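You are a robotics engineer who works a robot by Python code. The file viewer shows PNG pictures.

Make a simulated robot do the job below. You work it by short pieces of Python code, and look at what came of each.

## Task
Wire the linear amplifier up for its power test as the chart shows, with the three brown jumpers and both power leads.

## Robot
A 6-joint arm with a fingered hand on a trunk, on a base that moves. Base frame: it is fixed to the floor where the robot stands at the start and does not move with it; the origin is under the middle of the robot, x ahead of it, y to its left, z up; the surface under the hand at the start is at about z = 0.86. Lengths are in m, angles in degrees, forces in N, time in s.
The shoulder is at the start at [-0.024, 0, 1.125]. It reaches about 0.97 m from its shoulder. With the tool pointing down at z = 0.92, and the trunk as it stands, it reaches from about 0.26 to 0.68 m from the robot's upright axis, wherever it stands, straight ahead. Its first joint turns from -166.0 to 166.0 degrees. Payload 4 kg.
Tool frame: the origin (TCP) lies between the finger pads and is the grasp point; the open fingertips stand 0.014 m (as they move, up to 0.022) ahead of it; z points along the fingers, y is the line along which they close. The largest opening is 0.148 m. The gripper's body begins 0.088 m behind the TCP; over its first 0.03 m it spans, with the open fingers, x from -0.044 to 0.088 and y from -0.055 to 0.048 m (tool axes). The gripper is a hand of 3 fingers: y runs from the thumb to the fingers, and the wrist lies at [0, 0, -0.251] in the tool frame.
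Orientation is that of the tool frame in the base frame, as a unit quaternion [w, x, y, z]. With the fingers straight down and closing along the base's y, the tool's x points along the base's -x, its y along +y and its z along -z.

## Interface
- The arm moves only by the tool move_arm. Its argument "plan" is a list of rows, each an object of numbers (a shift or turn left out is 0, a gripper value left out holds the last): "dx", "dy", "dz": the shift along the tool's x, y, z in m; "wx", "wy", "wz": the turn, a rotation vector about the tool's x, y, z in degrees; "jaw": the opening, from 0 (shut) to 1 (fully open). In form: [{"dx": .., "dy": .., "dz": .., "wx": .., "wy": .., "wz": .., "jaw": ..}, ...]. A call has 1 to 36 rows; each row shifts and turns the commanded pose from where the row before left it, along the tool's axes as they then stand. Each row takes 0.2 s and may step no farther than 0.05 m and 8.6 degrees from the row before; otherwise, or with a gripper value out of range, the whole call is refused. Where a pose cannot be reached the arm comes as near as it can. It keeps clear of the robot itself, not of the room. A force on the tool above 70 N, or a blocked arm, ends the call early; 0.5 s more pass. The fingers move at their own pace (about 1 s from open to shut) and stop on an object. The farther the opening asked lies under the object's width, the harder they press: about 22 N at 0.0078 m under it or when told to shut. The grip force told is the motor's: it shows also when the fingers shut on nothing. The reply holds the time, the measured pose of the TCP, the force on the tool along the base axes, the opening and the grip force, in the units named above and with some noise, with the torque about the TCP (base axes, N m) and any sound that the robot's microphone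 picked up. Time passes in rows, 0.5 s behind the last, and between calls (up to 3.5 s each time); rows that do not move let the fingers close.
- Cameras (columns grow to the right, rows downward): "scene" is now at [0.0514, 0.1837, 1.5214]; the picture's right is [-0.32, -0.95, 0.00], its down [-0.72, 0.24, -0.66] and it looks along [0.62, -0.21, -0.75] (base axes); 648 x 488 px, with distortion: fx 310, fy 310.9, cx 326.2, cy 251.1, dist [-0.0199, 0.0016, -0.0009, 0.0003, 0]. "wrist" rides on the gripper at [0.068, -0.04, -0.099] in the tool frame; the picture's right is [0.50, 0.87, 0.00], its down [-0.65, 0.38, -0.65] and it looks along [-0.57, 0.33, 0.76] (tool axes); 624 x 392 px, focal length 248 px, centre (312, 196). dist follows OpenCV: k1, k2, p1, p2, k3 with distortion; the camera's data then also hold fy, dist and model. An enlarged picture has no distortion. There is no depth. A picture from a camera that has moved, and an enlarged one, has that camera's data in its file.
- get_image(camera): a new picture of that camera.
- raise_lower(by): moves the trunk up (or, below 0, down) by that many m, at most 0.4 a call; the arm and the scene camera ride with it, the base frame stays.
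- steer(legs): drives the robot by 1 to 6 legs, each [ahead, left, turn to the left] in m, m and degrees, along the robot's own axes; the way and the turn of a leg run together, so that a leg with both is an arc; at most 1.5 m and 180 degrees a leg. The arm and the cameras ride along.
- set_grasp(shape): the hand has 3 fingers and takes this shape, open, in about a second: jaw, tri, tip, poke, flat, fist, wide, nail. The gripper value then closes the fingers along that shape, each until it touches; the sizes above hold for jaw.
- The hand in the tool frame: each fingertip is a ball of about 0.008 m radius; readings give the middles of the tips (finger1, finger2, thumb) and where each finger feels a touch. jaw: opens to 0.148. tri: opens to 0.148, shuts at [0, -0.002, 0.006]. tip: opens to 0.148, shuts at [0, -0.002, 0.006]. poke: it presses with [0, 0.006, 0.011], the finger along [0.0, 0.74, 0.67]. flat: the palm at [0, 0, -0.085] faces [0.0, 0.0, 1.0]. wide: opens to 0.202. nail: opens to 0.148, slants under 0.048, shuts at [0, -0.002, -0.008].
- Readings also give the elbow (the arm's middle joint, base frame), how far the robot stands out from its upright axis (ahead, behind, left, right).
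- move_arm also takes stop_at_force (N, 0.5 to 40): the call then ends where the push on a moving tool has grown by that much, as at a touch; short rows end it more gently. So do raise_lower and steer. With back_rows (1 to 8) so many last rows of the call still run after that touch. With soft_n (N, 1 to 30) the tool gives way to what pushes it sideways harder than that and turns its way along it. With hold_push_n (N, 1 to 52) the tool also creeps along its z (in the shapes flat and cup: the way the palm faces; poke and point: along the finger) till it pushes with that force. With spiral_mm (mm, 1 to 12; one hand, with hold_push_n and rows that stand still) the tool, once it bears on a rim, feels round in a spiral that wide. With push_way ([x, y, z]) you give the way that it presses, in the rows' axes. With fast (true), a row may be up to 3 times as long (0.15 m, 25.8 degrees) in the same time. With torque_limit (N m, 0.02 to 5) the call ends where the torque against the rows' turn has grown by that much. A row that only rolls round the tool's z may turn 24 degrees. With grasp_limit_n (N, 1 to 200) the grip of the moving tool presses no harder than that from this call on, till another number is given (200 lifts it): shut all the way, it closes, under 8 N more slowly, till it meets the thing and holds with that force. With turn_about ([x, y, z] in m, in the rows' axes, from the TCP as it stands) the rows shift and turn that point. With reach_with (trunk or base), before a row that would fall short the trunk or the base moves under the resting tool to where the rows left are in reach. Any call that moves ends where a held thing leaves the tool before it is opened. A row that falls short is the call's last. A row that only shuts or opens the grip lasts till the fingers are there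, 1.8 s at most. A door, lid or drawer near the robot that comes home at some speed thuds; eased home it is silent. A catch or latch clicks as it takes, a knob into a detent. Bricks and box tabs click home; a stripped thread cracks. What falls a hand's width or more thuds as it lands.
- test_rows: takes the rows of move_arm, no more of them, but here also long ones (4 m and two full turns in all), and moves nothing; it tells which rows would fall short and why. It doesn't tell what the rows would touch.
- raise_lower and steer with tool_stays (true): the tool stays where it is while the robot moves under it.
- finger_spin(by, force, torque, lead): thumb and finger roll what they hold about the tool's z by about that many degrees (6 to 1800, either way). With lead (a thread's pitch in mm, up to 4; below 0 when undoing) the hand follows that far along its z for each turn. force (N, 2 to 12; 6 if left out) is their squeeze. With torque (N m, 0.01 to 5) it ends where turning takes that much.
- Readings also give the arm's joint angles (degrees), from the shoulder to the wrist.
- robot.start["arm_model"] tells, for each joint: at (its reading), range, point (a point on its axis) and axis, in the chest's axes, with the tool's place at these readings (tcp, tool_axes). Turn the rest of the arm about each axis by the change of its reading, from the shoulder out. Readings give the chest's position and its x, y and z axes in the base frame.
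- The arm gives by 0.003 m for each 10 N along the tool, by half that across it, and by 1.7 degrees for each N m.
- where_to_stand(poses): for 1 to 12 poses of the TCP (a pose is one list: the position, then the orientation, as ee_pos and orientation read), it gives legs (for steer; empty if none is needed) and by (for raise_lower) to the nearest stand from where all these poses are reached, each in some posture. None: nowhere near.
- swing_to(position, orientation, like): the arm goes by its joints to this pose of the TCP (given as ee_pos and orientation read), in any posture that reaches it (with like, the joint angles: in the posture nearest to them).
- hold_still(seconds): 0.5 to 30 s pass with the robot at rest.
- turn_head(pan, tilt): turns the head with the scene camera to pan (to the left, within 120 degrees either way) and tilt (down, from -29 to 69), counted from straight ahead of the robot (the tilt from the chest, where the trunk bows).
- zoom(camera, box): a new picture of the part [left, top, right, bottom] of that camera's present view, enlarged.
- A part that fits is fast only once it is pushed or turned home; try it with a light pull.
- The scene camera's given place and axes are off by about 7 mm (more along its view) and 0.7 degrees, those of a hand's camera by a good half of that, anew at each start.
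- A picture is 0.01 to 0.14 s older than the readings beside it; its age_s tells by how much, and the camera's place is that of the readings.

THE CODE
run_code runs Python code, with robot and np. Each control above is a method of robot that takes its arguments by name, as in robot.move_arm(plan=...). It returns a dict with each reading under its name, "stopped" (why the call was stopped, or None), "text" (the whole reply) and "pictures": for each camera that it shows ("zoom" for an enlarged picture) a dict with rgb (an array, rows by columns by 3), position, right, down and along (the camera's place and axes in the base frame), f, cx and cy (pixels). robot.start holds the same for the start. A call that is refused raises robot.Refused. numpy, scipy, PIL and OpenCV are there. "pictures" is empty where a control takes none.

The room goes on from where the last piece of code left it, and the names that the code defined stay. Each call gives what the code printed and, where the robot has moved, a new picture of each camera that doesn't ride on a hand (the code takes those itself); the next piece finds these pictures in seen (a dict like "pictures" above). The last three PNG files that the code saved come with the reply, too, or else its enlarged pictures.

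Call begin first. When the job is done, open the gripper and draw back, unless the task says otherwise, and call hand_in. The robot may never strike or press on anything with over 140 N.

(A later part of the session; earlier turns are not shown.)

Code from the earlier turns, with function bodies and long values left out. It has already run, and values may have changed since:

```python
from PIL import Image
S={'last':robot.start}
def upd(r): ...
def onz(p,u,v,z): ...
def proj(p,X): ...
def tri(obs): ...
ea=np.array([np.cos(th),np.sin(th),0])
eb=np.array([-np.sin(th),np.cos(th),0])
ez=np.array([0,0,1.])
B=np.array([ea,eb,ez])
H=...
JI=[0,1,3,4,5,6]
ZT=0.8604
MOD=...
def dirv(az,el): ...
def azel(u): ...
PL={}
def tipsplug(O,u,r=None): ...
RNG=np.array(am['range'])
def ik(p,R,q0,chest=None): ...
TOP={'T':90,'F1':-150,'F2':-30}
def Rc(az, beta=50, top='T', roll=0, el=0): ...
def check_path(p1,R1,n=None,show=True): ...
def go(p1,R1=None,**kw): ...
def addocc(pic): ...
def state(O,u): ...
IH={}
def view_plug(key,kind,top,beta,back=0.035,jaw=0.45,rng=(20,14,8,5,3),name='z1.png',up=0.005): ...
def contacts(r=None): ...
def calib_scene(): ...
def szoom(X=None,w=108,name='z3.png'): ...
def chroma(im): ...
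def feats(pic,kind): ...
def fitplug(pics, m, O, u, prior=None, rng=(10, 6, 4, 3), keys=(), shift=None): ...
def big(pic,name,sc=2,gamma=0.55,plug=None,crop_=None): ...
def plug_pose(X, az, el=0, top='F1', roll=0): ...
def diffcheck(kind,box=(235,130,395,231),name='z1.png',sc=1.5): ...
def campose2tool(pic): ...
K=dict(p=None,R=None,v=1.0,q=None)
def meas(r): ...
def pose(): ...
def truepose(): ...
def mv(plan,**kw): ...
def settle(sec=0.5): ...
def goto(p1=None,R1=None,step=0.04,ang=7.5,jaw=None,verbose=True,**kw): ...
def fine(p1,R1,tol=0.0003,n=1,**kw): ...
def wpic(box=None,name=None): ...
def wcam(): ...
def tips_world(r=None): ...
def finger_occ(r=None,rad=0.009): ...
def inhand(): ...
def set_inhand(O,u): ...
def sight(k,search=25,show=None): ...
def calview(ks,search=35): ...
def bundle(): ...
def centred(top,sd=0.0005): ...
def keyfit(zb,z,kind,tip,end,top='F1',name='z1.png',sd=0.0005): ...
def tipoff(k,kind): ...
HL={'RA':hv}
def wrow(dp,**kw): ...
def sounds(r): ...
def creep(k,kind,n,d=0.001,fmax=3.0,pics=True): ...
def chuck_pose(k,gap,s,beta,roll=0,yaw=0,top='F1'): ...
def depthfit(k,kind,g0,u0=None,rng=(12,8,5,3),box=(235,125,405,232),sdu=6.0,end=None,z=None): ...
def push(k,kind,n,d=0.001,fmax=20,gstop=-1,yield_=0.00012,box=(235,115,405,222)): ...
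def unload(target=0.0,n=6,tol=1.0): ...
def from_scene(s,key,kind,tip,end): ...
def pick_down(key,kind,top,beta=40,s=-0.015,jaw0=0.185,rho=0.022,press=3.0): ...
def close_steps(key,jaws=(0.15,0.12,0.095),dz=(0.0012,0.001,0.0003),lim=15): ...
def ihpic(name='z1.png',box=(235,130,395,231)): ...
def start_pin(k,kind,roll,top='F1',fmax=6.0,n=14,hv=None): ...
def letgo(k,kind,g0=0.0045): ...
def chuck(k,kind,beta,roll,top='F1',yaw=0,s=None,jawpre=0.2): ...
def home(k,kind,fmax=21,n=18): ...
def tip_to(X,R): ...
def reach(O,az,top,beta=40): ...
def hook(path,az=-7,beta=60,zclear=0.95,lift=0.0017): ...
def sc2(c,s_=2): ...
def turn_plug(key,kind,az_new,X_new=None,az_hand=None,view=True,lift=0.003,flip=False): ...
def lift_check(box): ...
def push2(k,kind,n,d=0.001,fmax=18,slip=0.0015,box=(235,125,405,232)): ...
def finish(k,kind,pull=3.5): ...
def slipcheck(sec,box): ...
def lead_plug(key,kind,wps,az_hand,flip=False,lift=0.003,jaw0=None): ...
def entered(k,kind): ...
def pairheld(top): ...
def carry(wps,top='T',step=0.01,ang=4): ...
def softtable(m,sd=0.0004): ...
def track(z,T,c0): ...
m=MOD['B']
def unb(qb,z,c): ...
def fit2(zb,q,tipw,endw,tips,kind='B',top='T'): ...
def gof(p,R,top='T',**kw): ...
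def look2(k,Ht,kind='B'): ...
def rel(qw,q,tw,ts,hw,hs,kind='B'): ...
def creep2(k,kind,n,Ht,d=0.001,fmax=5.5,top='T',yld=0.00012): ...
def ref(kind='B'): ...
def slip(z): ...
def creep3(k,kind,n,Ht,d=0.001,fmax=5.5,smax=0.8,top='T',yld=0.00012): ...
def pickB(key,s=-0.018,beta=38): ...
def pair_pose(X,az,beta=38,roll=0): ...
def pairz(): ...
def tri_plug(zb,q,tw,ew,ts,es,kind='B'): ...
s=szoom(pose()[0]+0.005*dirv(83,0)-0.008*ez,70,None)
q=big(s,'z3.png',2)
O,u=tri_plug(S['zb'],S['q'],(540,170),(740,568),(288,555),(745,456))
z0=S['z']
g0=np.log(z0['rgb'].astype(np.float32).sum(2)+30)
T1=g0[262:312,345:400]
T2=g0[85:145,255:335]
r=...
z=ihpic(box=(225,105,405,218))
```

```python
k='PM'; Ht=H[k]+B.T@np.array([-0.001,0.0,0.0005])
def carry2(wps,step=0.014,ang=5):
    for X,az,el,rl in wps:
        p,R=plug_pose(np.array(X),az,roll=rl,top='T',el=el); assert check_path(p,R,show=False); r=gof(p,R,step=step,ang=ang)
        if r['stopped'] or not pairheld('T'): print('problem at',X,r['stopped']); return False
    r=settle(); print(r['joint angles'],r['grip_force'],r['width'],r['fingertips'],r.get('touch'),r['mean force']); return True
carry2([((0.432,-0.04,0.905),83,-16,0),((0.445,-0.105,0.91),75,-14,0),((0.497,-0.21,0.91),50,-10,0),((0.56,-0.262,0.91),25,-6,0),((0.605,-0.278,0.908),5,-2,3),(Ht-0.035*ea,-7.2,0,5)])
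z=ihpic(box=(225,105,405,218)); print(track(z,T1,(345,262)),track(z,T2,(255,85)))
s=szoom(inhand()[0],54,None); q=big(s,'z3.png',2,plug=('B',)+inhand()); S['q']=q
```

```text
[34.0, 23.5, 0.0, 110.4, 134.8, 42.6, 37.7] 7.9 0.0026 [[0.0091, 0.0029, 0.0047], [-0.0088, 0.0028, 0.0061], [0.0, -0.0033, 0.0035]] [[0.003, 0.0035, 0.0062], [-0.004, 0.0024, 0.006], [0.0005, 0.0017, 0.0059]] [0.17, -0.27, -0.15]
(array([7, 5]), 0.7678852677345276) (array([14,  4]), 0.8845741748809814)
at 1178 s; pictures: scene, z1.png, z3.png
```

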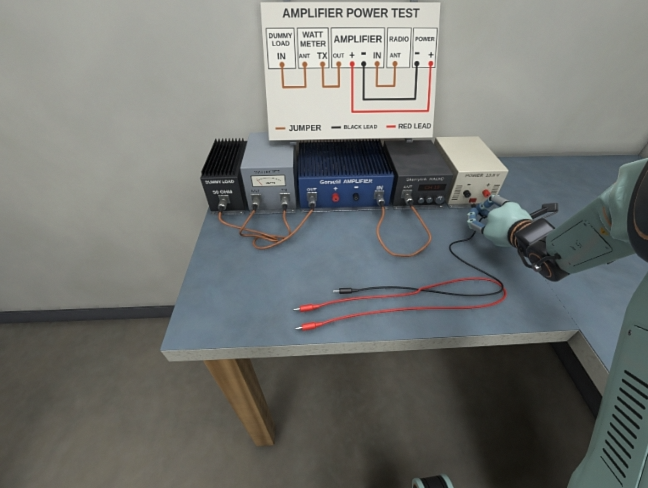

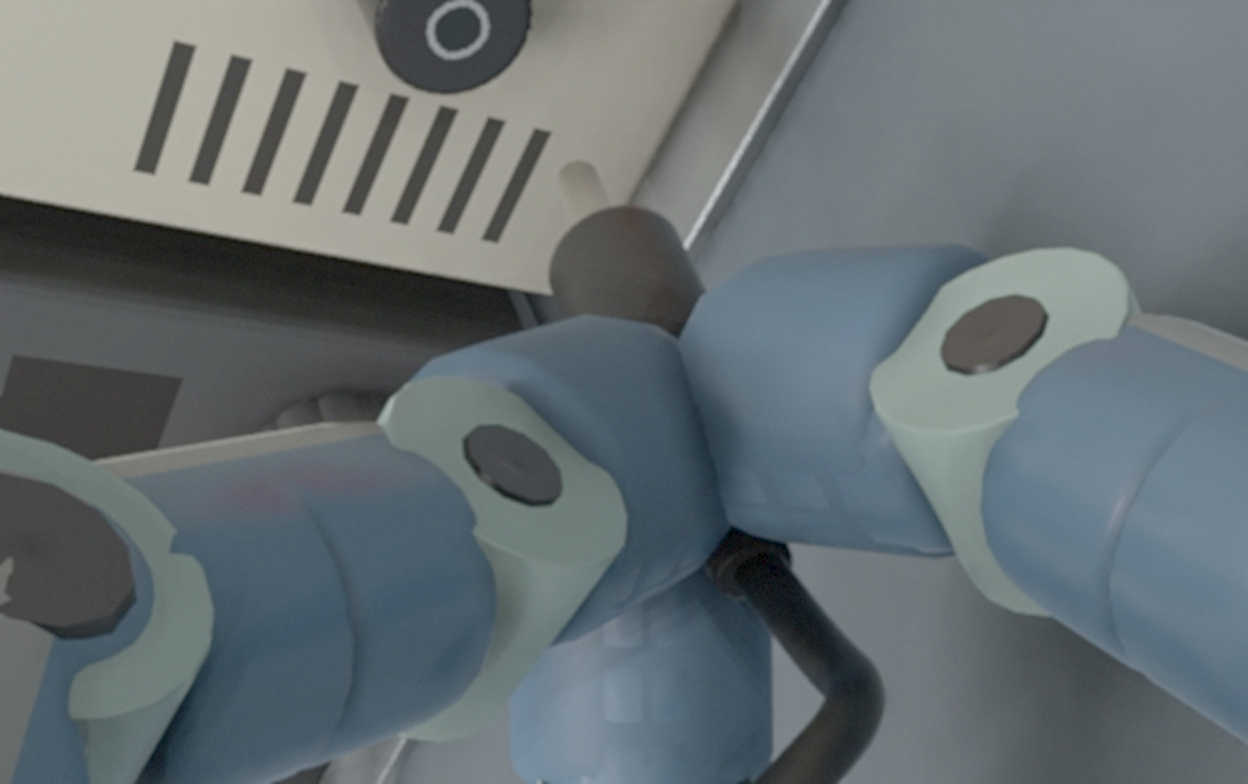

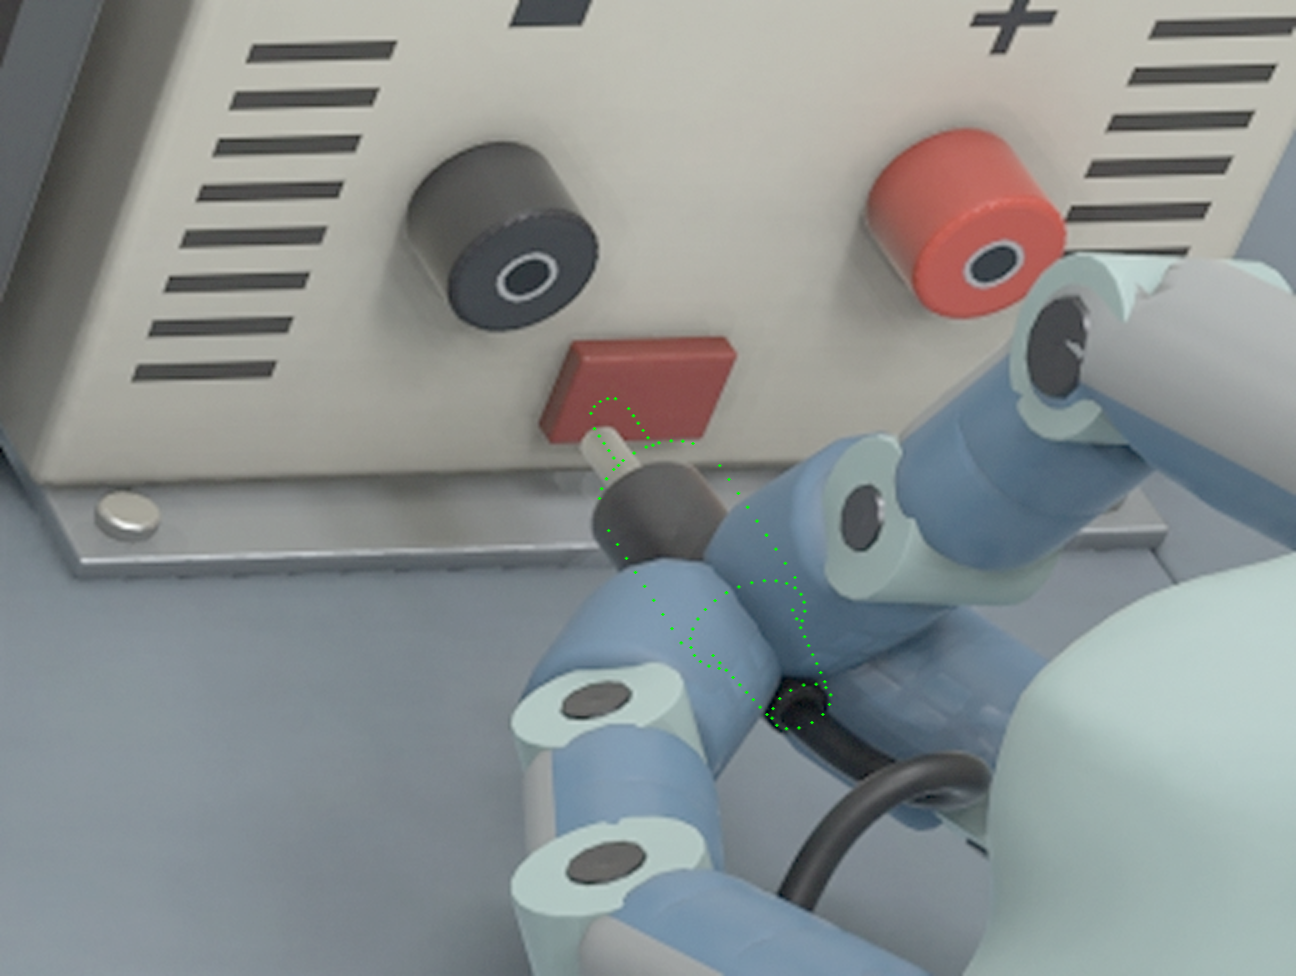

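```python
O,u=tri_plug(S['zb'],S['q'],(581,182),(750,568),(601,446),(797,705)); set_inhand(O,u); print(IH)
Xh,e=tri([(S['zb'],457,30),(S['q'],527,277)]); print(np.round(B@(Xh-H[k])*1000,1),e); Ht=Xh
p,R=plug_pose(Ht-(m['pin']+0.004)*ea,-7.2,roll=5,top='T',el=-2); check_path(p,R); gof(p,R,step=0.006,ang=3); r=settle(); print(r['joint angles'],r['grip_force'],r['fingertips'],r.get('touch'))
qw,q=look2(k,Ht)
```

```text
L 48.5 miss [0.4 0.4 0.4 0.4] O [ 0.6278 -0.2813  0.8988] azel [-6.9 -3.9] axis height at s=0,10,18,24,37: [np.float64(38.4), np.float64(39.1), np.float64(39.7), np.float64(40.1), np.float64(40.9)]
[[-30.7, -9.5, 0.3], [-29.4, 8.4, 1.5], [-29.9, -1.0, 7.3]]
{'O': array([-0.0002, -0.0055,  0.0343]), 'u': array([ 0.0028, -0.3057,  0.9521])}
[-1.3 -0.1  0.4] [0.0003217578540352112, 0.00032175785403523467]
path ok min [ 33.  24. 108. 136.  43.  37.   0.] max [ 34.  25. 110. 137.  43.  37.   0.] end [ 33.  25. 108. 137.  43.  37.   0.]
[32.9, 24.9, 0.0, 108.1, 137.4, 42.6, 36.5] 7.7 [[0.0091, 0.0029, 0.0047], [-0.0088, 0.0028, 0.0061], [0.0, -0.0033, 0.0035]] [[0.0037, 0.0045, 0.0061], [-0.0047, 0.0042, 0.0069], [0.0007, 0.0003, 0.0056]]
tip-hole [-4.5  0.  -0.5]
at 1180 s; pictures: scene, z1.png, z2.png
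```

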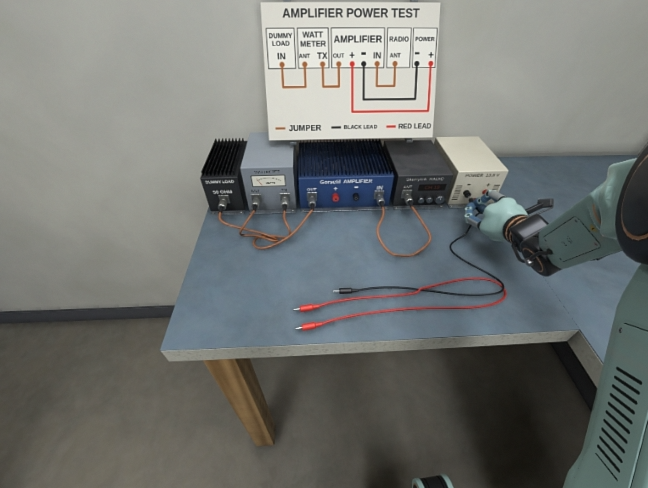

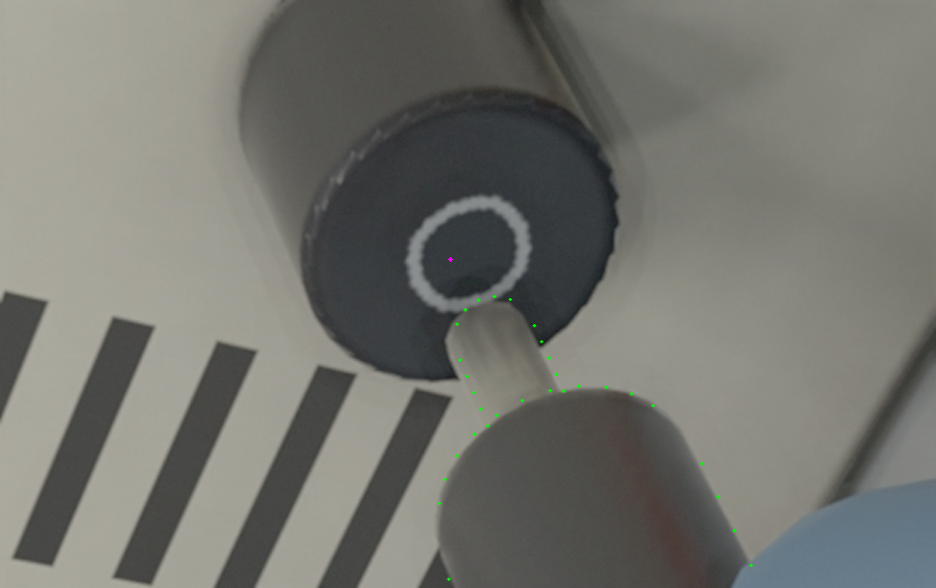

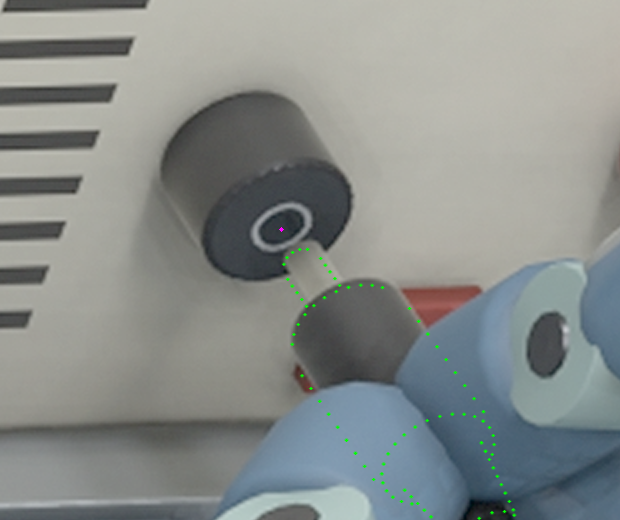

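```python
d=rel(qw,q,(488,340),(304,257),(468,254),(282,226))
mv([wrow(-d[1]*eb-d[2]*ez+(-0.0015-d[0])*ea),{}]); O,u=inhand(); Ht=O+(m['pin']+0.0015)*u
BX=[255,110,395,198]
def ref(kind='B',s=None):
    m=MOD[kind]; z=wpic(BX); O,u=inhand(); s=m['L']+0.001 if s is None else s; c=proj(z,O-s*u); x,y=int(c[0]),int(c[1]); h=32
    g=np.log(z['rgb'].astype(np.float32).sum(2)+30); S['ref']=(g[y-h:y+h,x-h:x+h],(x-h,y-h),z['f']/((O-s*u-z['position'])@z['along'])/1000)
ref(s=0.0375); creep3(k,'B',12,Ht,fmax=5,smax=1.0)
```

```text
tip-hole (seen) [-5.08  0.47  0.83] miss [0.39 0.39 0.44 0.44]
tip [-0.5  0.   0.1] F [-0.2  0.1 -0.5] g 7.5 [1, 1, 1] slip [0.  0.1] 0.99 [] 
tip [0.5 0.  0.1] F [ 0.1  0.  -0. ] g 8.5 [1, 1, 1] slip [0.1 0.2] 0.99 [] 
tip [1.5 0.  0.1] F [-0.2  0.  -0.1] g 8.1 [1, 1, 1] slip [0.1 0.2] 0.98 [] 
tip [2.5 0.  0.1] F [-0.8  0.1  0. ] g 8.3 [1, 1, 1] slip [0.1 0. ] 0.98 [] 
tip [3.5 0.  0.1] F [-1.4  0.2  0.1] g 8.2 [1, 1, 1] slip [-0.1  0. ] 0.97 [] 
tip [4.5 0.  0.1] F [-1.9  0.1  0. ] g 8.0 [1, 1, 1] slip [-0.2  0. ] 0.97 [] 
tip [ 4.  -0.3  0.4] F [-2.7  0.1 -0.2] g 8.2 [1, 1, 1] slip [-0.4 -0.1] 0.96 [] 
tip [ 4.6  0.7 -0.3] F [-3.6  0.1 -0.3] g 7.7 [1, 1, 1] slip [-0.3  0. ] 0.96 [] 
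tip [ 5.4  0.3 -0.3] F [-4.3  0.4 -0.2] g 7.8 [1, 1, 1] slip [-0.4 -0.1] 0.95 [] 
tip [ 6.4 -0.8 -0.5] F [-2.7  0.3 -0.1] g 8.2 [1, 1, 1] slip [-0.3  0. ] 0.95 [] 
tip [7.1 0.4 0.1] F [-4.  -0.1  0. ] g 8.3 [1, 1, 1] slip [-0.2  0.1] 0.96 [] 
tip [ 7.4 -0.   0.5] F [-4.4  0.   0. ] g 7.7 [1, 1, 1] slip [-0.2  0.1] 0.96 []
at 1194 s; pictures: scene, m1.png
```

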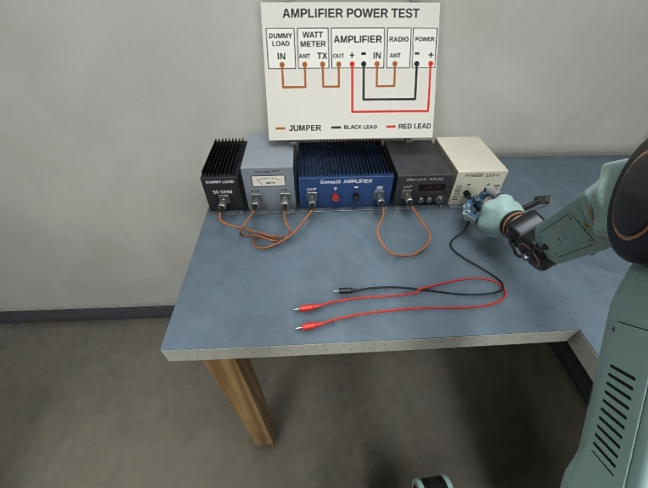

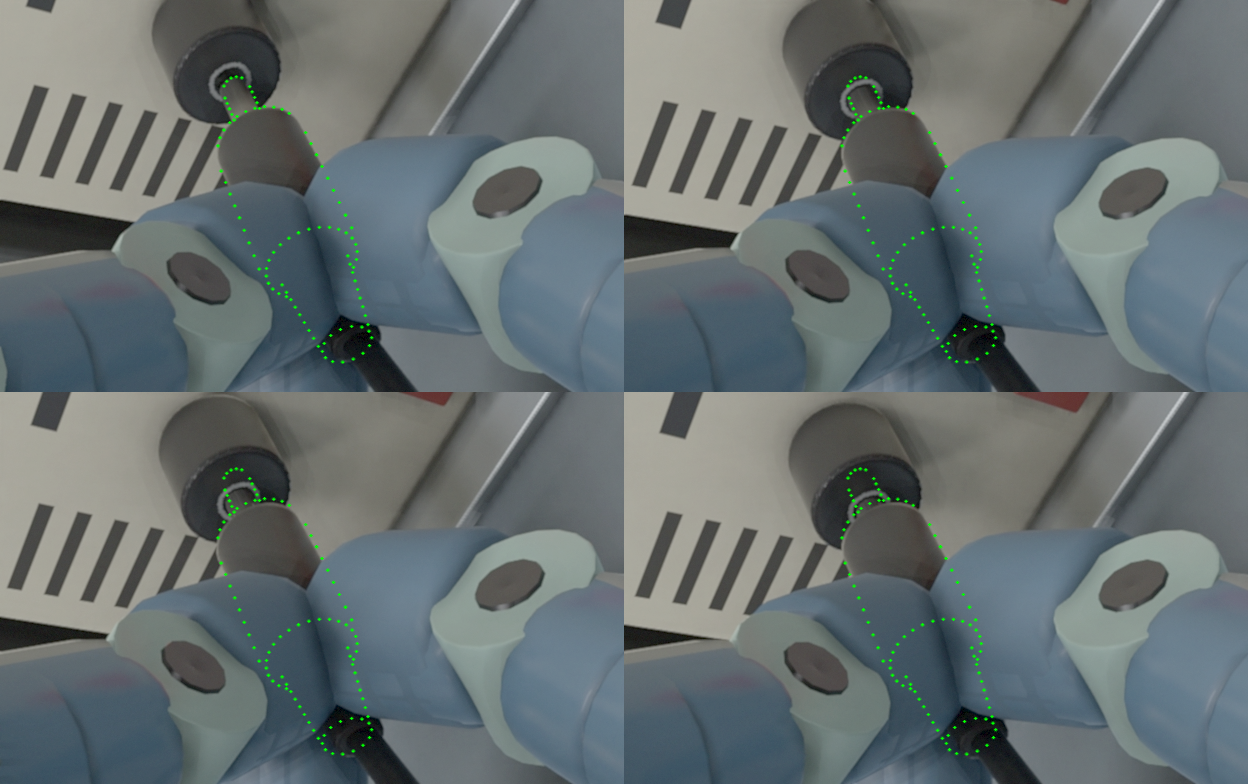

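```python
ok=creep3(k,'B',18,Ht,fmax=18,smax=1.8); print(ok)
s=szoom(H[k]-0.01*ea,54,None); q=big(s,'z3.png',2)
```

```text
tip [ 8.1 -0.3  0.2] F [-5.6  0.5  0.3] g 8.2 [1, 1, 1] slip [-0.3  0. ] 0.95 [] 
tip [ 8.9  0.6 -0.5] F [-6.9  0.   0. ] g 8.2 [1, 1, 1] slip [-0.2 -0.1] 0.95 [] 
tip [ 9.8 -0.1 -0. ] F [-7.2  0.5  0.2] g 8.3 [1, 1, 1] slip [-0.1  0. ] 0.95 [] 
tip [10.3 -0.4  0. ] F [-8.6  0.3  0. ] g 8.1 [1, 1, 1] slip [-0.2  0.2] 0.95 [] 
tip [10.9  0.3  0.4] F [-9.5  0.4  0.3] g 8.0 [1, 1, 1] slip [-0.3  0.3] 0.95 [] 
tip [12.7  0.4 -0.1] F [-8.5  0.1  0.8] g 7.8 [1, 1, 1] slip [-0.4  0.3] 0.94 [] 
tip [13.4  0.2 -0.4] F [-8.1 -0.   0.5] g 8.3 [1, 1, 1] slip [-0.4  0.3] 0.95 ['heard: snap'] 
True
at 1203 s; pictures: scene, m1.png, z3.png
```

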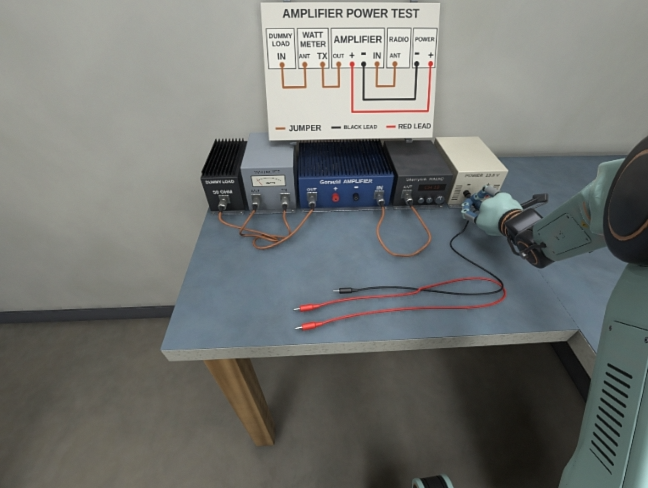

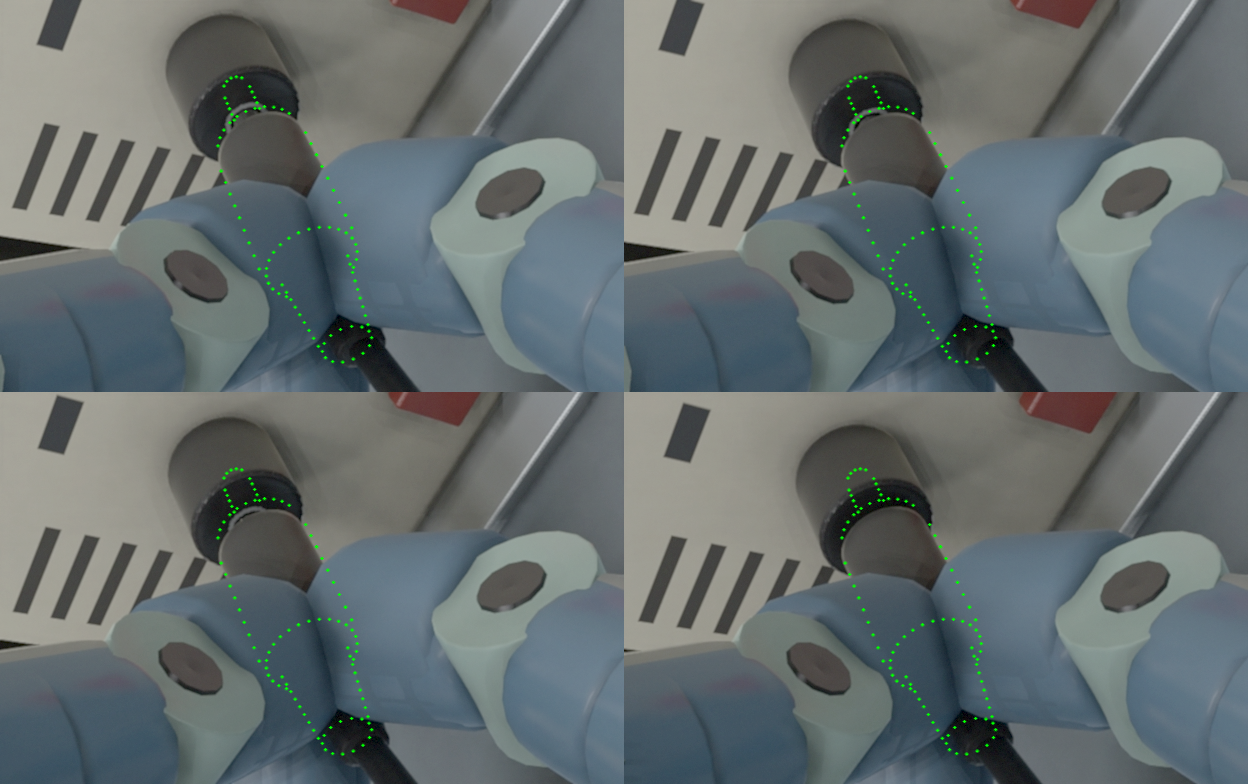

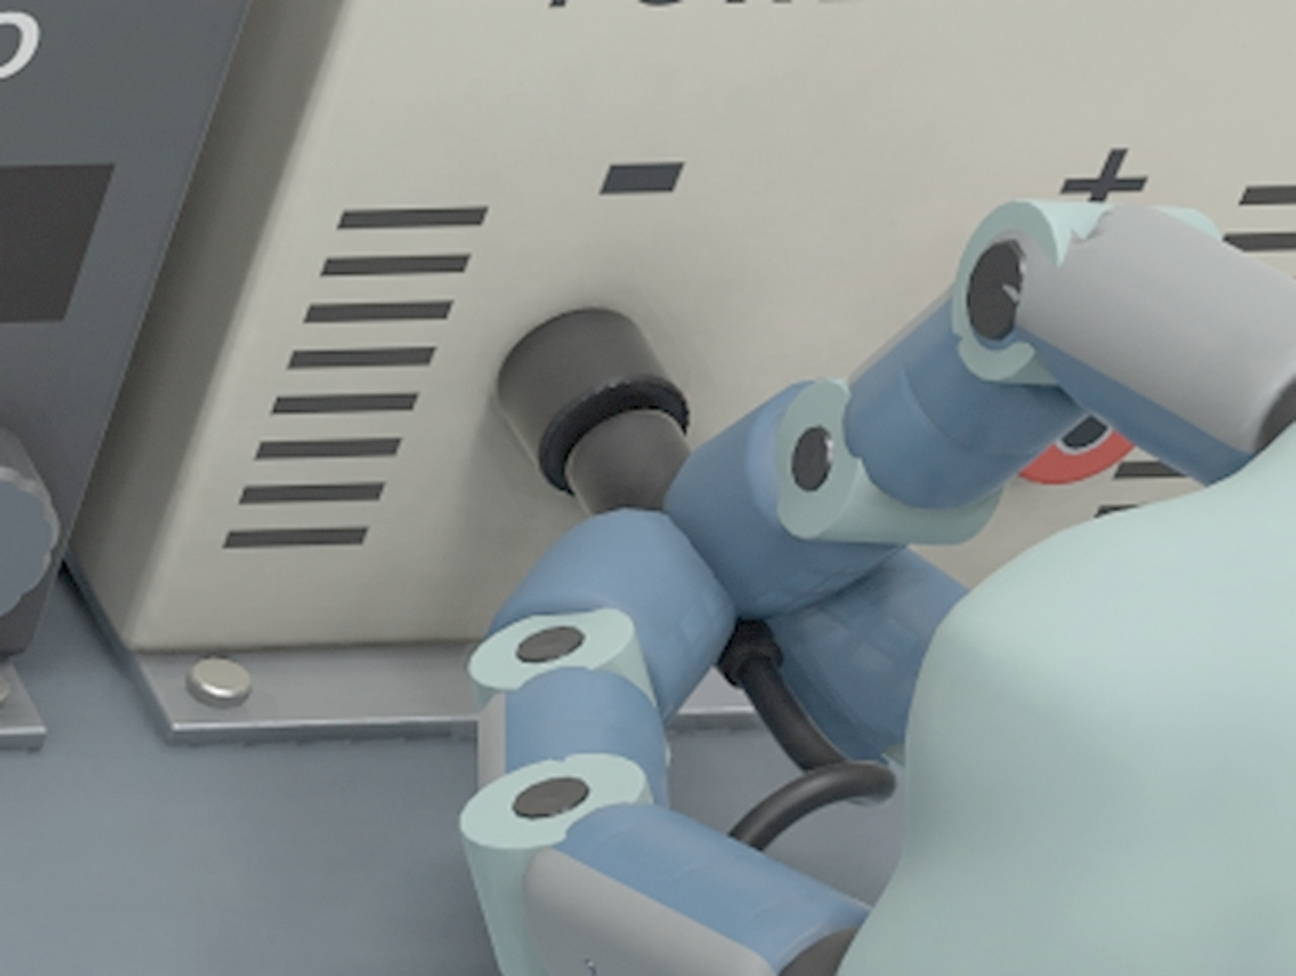

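```python
HL[k]=Ht
finish(k,'B',pull=3.0)
s=szoom(H[k]-0.02*ea,70,None); q=big(s,'z3.png',2)
```

```text
seat F [-7.7957  0.1138  0.46  ]
unload F [-0.7 -0.1 -0.2] front [-1.6 -0.3 -0.9]
unload F [2.1 0.1 0.8] front [-2.6 -0.  -0.7]
unload F [ 0.5  0.1 -0.4] front [-3.  -0.1  0.3]
final gap -1.0 [-7.5  2.1] 0.34
at 1220 s; pictures: scene, z1.png, z3.png
```

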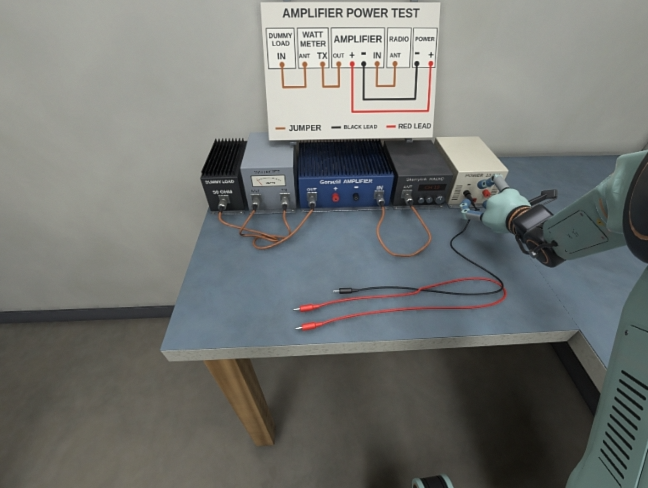

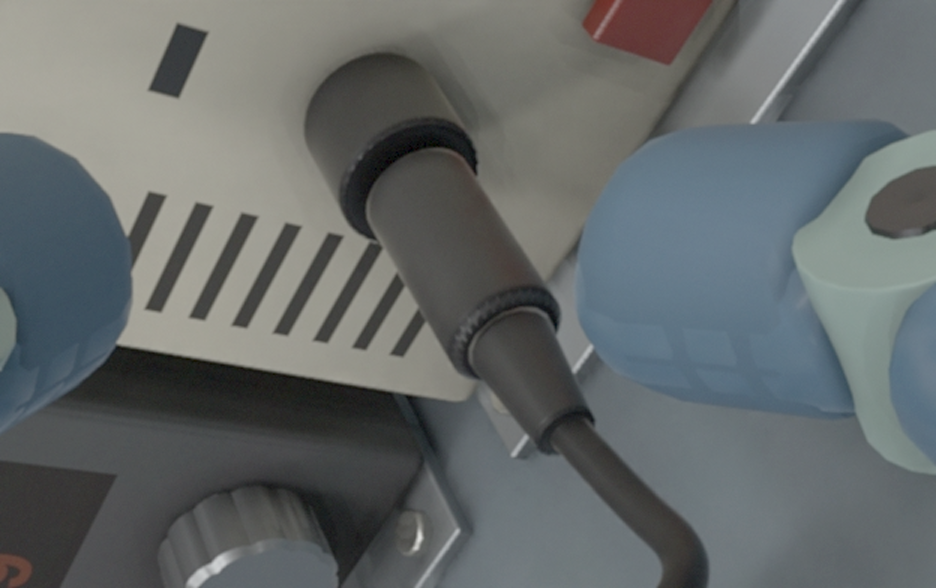

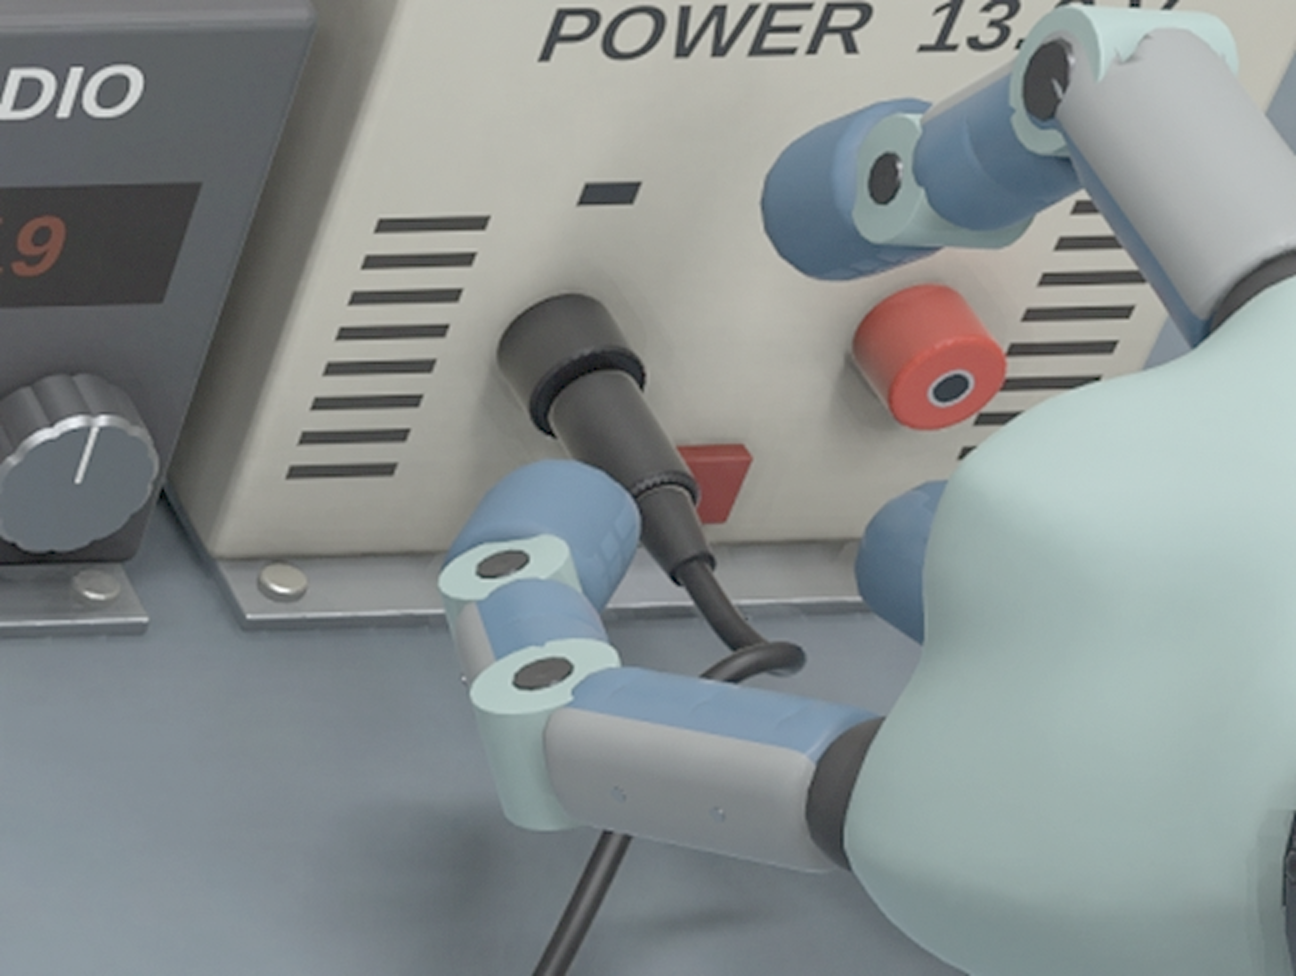

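```python
go(pose()[0]-0.03*ea+0.08*ez,step=0.015)
go([0.52,-0.24,1.04],Rc(30,38,'T'),step=0.03)
go([0.44,-0.10,1.03],Rc(85,38,'T'),step=0.03)
s=szoom(np.array([0.41,0.11,ZT]),130,None); q=big(s,'z3.png',2); S['q']=q; S['s']=s
print(RNG,JI,TOP,S['last']['joint angles'])
IHb={'O':np.array([-0.0002,-0.0065,0.034]),'u':np.array([0,-0.33,0.944])}
IH.update(IHb)
for kk in ('AM','AP','PP'):
    for rl in (-40,-30,-20,0,20):
        p,R=plug_pose(H[kk]-0.01*ea,-7.2,roll=rl,top='T')
        qn,e=ik(p,R,[0,25,0,105,0,-30,-170]); print(kk,rl,np.round(qn),round(e,1))
```

```text
[[-164.  164.]
 [ -84.  118.]
 [   0.    0.]
 [   2.  147.]
 [-164.  164.]
 [-115.  115.]
 [-172.  172.]] [0, 1, 3, 4, 5, 6] {'T': 90, 'F1': -150, 'F2': -30} [36.7, 17.9, 0.0, 84.1, 49.7, 100.4, 51.8]
AM -40 [ -12.   25.    0.  111.   42.  -51. -245.] 0.0
AM -30 [ -10.   23.    0.  112.   38.  -46. -234.] 0.0
AM -20 [  -9.   22.    0.  112.   33.  -43. -221.] 0.0
AM 0 [  -5.   21.    0.  114.   19.  -39. -192.] 0.0
AM 20 [  -1.   21.    0.  115.    2.  -40. -160.] 0.0
AP -40 [ -18.   27.    0.  107.   49.  -52. -251.] 0.0
AP -30 [ -16.   26.    0.  108.   47.  -48. -240.] 0.0
AP -20 [ -15.   24.    0.  109.   42.  -44. -228.] 0.0
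AP 0 [ -11.   22.    0.  111.   29.  -40. -199.] 0.0
AP 20 [  -8.   22.    0.  113.   13.  -40. -168.] 0.0
PP -40 [  31.   28.    0.  108.  -17.  -44. -206.] 0.0
PP -30 [  33.   27.    0.  107.  -25.  -42. -191.] 0.0
PP -20 [  34.   28.    0.  105.  -32.  -41. -175.] 0.0
PP 0 [  37.   29.    0.  102.  -47.  -43. -145.] 0.0
PP 20 [  40.   31.    0.   99.  -57.  -49. -119.] 0.0
at 1225 s; pictures: scene, z3.png
```

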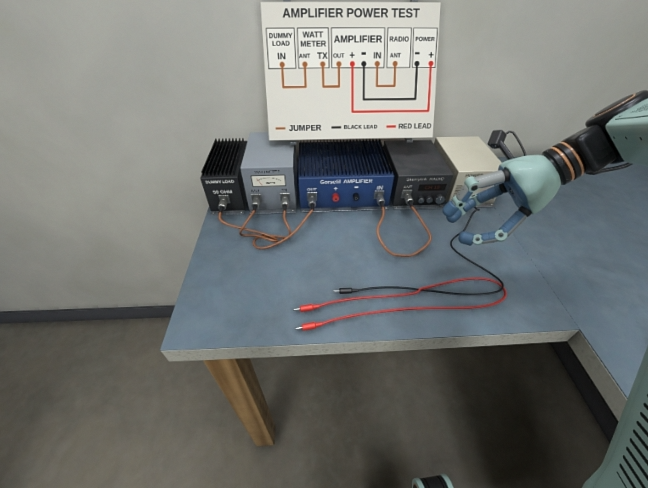

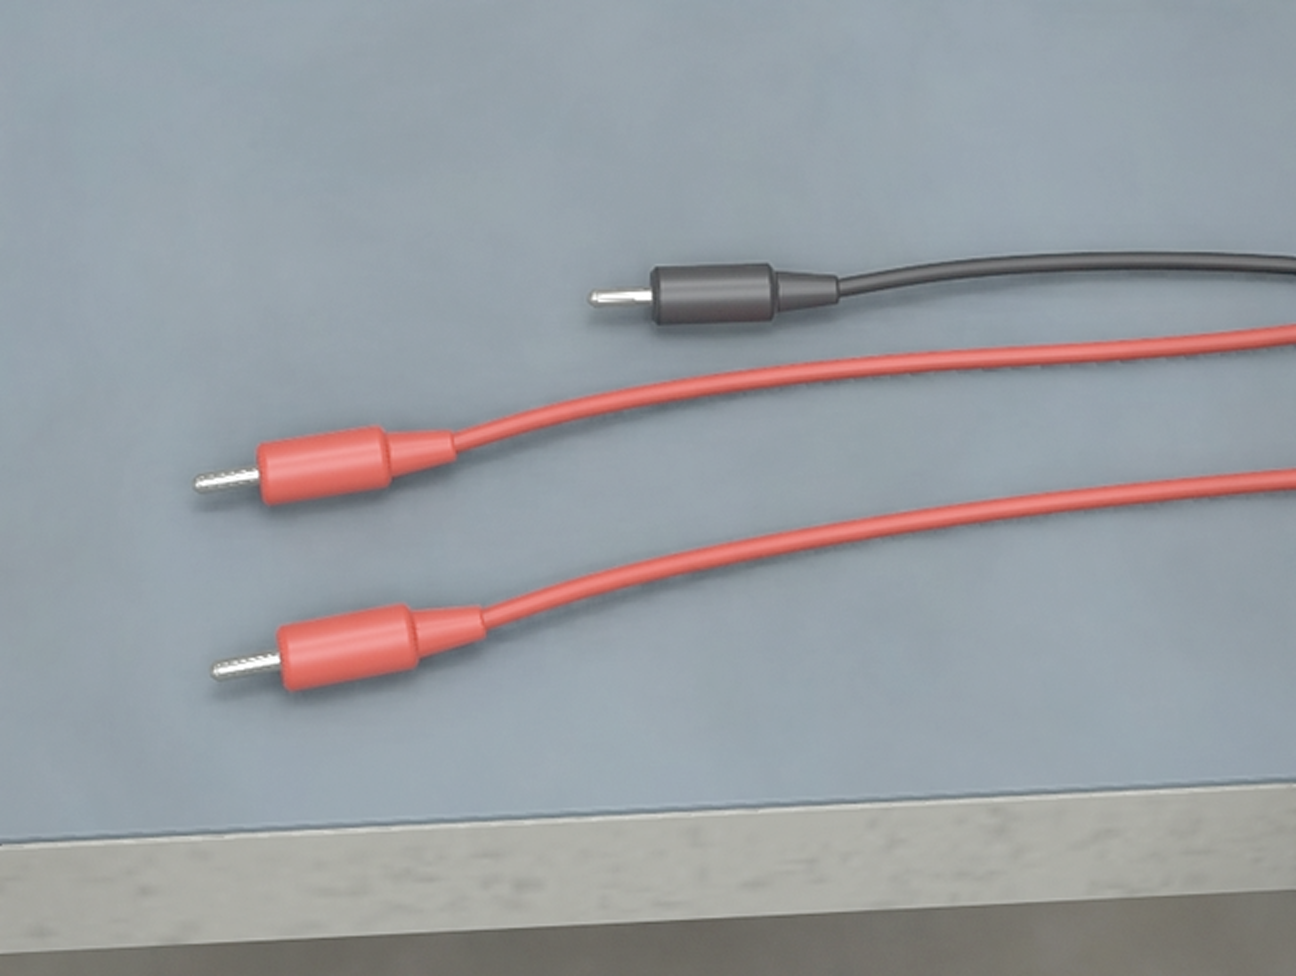

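```python
q=S['q']; s=S['s']
from_scene(s,'Ra','B',unb(q,s,(192,486)),unb(q,s,(456,445)))
from_scene(s,'Rb','B',unb(q,s,(210,672)),unb(q,s,(486,622)))
from_scene(s,'Kb','B',unb(q,s,(588,298)),unb(q,s,(839,288)))
print(np.round([onz(q,*c,ZT+0.0017) for c in [(600,583),(700,556),(800,537),(900,521),(1000,508)]],4))
pA,RA_=np.array([0.50,-0.08,1.12]),Rc(12,40,'T')
check_path(pA,RA_); go(pA,RA_,step=0.03,jaw=0.3); r=settle(); qj=np.array(r['joint angles']); print(qj)
```

```text
Ra [0.4218 0.1829 0.8657] [89.8 -0.7] 0.0516 0.18
Rb [0.3812 0.1842 0.8657] [90.8 -1.3] 0.0516 0.06
Kb [0.4499 0.0991 0.8667] [84.6  2.8] 0.0513 0.04
[[0.3887 0.123  0.8621]
 [0.3911 0.103  0.8621]
 [0.3918 0.0832 0.8621]
 [0.3919 0.0633 0.8621]
 [0.3913 0.0434 0.8621]]
path ok min [ 24. -14.  88.  51.  40.  56.   0.] max [ 38.  14. 108.  62.  96. 116.   0.] end [ 24. -14. 108.  51.  40. 116.   0.]
[ 24.1 -13.6   0.  108.5  51.1  40.2 116.3]
at 1228 s; pictures: scene
```

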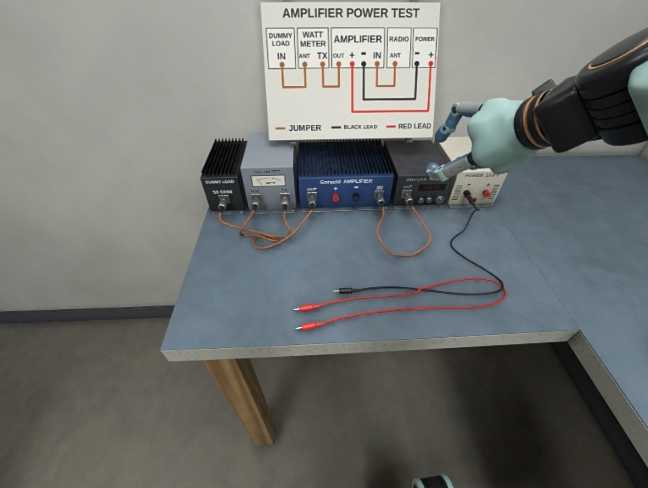

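```python
qn=np.array([10,20,0,100,-120,-75,-135.])
for nm,(p,R) in [('pick',pair_pose([0.4218,0.153,0.87],90)),('anvil',pair_pose([0.391,0.10,0.87],95)),('w1',plug_pose(np.array([0.47,0.14,0.92]),65,roll=5,top='T',el=-12)),('w2',plug_pose(np.array([0.56,0.11,0.93]),35,roll=15,top='T',el=-8)),('w3',plug_pose(np.array([0.62,0.08,0.925]),10,roll=25,top='T',el=-3)),('AP',plug_pose(H['AP']-0.03*ea,-7.2,roll=27,top='T'))]:
    qn,e=ik(p,R,qn); print(nm,np.round(qn),round(e,1))
pA,RA_=np.array([0.52,-0.05,1.10]),Rc(3,26,'T')
check_path(pA,RA_); go(pA,RA_,step=0.03); r=settle(); qj=np.array(r['joint angles']); print(qj)
```

```text
pick [   6.   16.    0.  113. -119.  -65. -137.] 0.0
anvil [  13.   16.    0.  114. -125.  -72. -143.] 0.0
w1 [  13.    8.    0.  120. -102.  -62. -128.] 0.0
w2 [   9.    8.    0.  123.  -73.  -46. -123.] 0.0
w3 [   0.   11.    0.  125.  -28.  -41. -138.] 0.0
AP [  -7.   20.    0.  117.    8.  -43. -157.] 0.0
path ok min [ 13. -16. 114.  59.  15.  77.   0.] max [ 21. -15. 122.  98.  31. 111.   0.] end [ 13. -16. 122.  98.  15.  77.   0.]
[ 12.9 -15.8   0.  122.2  96.7  15.2  78.1]
at 1229 s; pictures: scene
```

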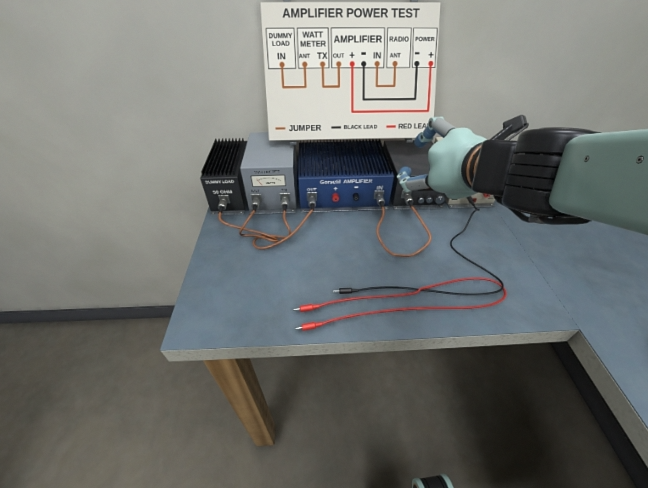

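```python
like=qj.copy(); like[4]-=180; like[5]*=-1; like[6]-=180
r=S['last']; r=upd(robot.swing_to(position=r['ee_pos'],orientation=r['orientation'],like=[float(x) for x in like])); print(r['stopped'],r['joint angles'],r['ee_pos'])
K['p']=None; settle(); settle(); print(pose())
go([0.47,0.05,1.02],Rc(45,36,'T'),step=0.03); print(S['last']['joint angles'])
go([0.43,0.11,0.96],Rc(88,38,'T'),step=0.03); print(S['last']['joint angles'])
z=view_plug('Ra','B','T',38,up=0.008,jaw=0.4,rng=(16,12,8,5,3),name='z2.png')
```

```text
None [12.4, -16.1, 0.0, 122.2, -83.8, -14.6, -101.5] [0.5187, -0.0481, 1.1025]
(array([ 0.5199, -0.0482,  1.1024]), array([[ 0.053 , -0.4385,  0.8972],
       [-0.9986, -0.0314,  0.0437],
       [ 0.009 , -0.8982, -0.4395]]))
[16.8, -7.2, 0.0, 120.8, -106.8, -51.1, -109.1]
[12.0, 9.3, 0.0, 107.8, -123.5, -74.9, -127.9]
Ra [0.4219 0.1825 0.8659] [91.0997 -1.0337] 0.31 [8.0, 12.6, 0.0, 111.4, -121.6, -69.2, -132.8]
at 1240 s; pictures: scene, z2.png
```

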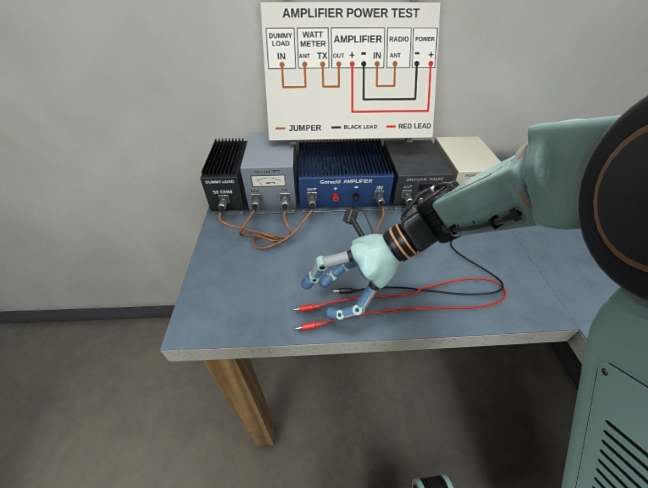

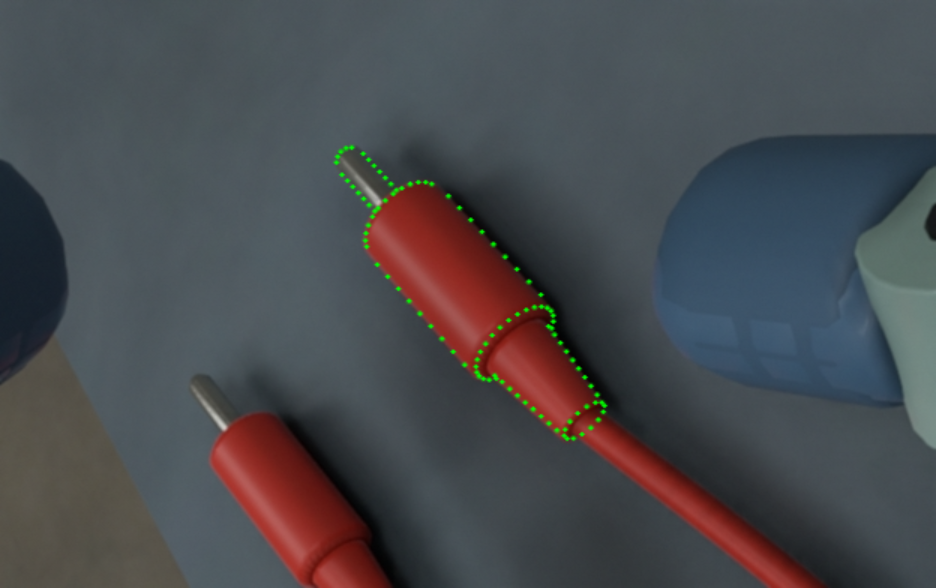

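```python
def pickboot(key,s=-0.0305,beta=38,lim=8):
    mv([{}],grasp_limit_n=15)
    pick_down(key,'B','T',beta=beta,s=s,jaw0=0.15,rho=0.019,press=2.5)
    for j,d,l in ((0.11,.0013,15),(0.085,.0008,15),(0.06,.0007,15),(0.035,0.0008,10),(0.0,0.001,lim)):
        r=mv([wrow([0,0,-d],jaw=j),{}],grasp_limit_n=l); r=state(*PL[key])
    for i in range(3):
        if S['last'].get('mean force',[0,0,0])[2]>3.5: break
        r=mv([wrow([0,0,-0.001]),{},{}])
    print(r['grip_force'],r['width'],r['fingertips'],r.get('touch'))
    set_inhand(*PL[key])
pickboot('Ra')
za=big(wpic([225,105,405,218]),None,1)['drawn']; Image.fromarray(za).save('z2.png')
r=gof(pose()[0]+[0,0,0.016],pose()[1],step=0.003); r=state(*inhand()); print(r['fingertips'])
BT=(225,105,405,218)
def both(w=70):
    z=ihpic(box=BT); O,u=inhand(); s=szoom(O-0.012*u,w,None); S['q']=big(s,'z3.png',2); S['s']=s
both()
```

```text
w 0.0218 g 0.1 ['mean force: [0.36, 0.35, 4.42]', 'touch: [[0.0186, 0.0161, 0.0109], [-0.0198, 0.0158, 0.0104], -]']
[[-30.6, -15.6, 2.3], [-31.0, 16.7, 2.1], [-14.3, -0.0, 24.0]]
w 0.0149 g 0.1 ['mean force: [0.04, 0.11, 4.66]', 'touch: [[0.0178, 0.0144, 0.0108], [-0.0175, 0.0133, 0.0112], -]']
[[-31.3, -15.2, 2.7], [-31.1, 13.0, 2.5], [-17.5, 0.6, 20.4]]
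w 0.0115 g 0.0 ['mean force: [0.22, 0.04, 3.38]', 'touch: [[0.015, 0.0128, 0.0112], [-0.0151, 0.0128, 0.0119], -]']
[[-30.0, -12.6, 2.3], [-30.4, 11.8, 2.6], [-18.5, -0.6, 18.1]]
w 0.0094 g 0.0 ['mean force: [-0.17, 0.28, 3.98]', 'touch: [[0.0123, 0.0117, 0.0109], [-0.0118, 0.012, 0.0107], -]']
[[-30.1, -12.0, 1.8], [-30.4, 9.6, 1.4], [-19.8, -0.1, 16.7]]
w 0.0063 g 5.9 ['mean force: [0.05, -0.24, 0.2]', 'touch: [[0.0029, 0.0016, 0.0055], [-0.003, 0.0027, 0.0057], -]']
[[-28.5, -8.9, 3.1], [-28.7, 9.4, 2.2], [-23.3, 0.6, 11.9]]
w 0.0059 g 8.2 ['mean force: [-0.02, -1.97, 2.4]', 'touch: [[0.0024, 0.0028, 0.0063], [-0.0029, 0.0013, 0.0054], -]']
[[-28.8, -8.3, 3.1], [-29.0, 8.2, 2.3], [-23.8, 0.5, 11.6]]
7.8 0.006 [[0.0082, 0.0019, 0.0046], [-0.0083, 0.0026, 0.005], [-0.0006, -0.008, 0.0036]] [[0.0032, 0.0033, 0.0064], [-0.0026, 0.0022, 0.0061], [0.0002, -0.0048, 0.0076]]
w 0.0059 g 8.0 ['mean force: [0.04, -0.16, 0.01]', 'touch: [[0.0037, 0.0019, 0.006], [-0.0027, 0.0026, 0.0053], -]']
[[-29.2, -8.7, 2.2], [-29.4, 7.8, 1.4], [-24.2, 0.2, 10.8]]
[[0.0082, 0.0019, 0.0046], [-0.0083, 0.0026, 0.005], [-0.0006, -0.008, 0.0036]]
at 1261 s; pictures: scene, z2.png, z1.png, z3.png
```

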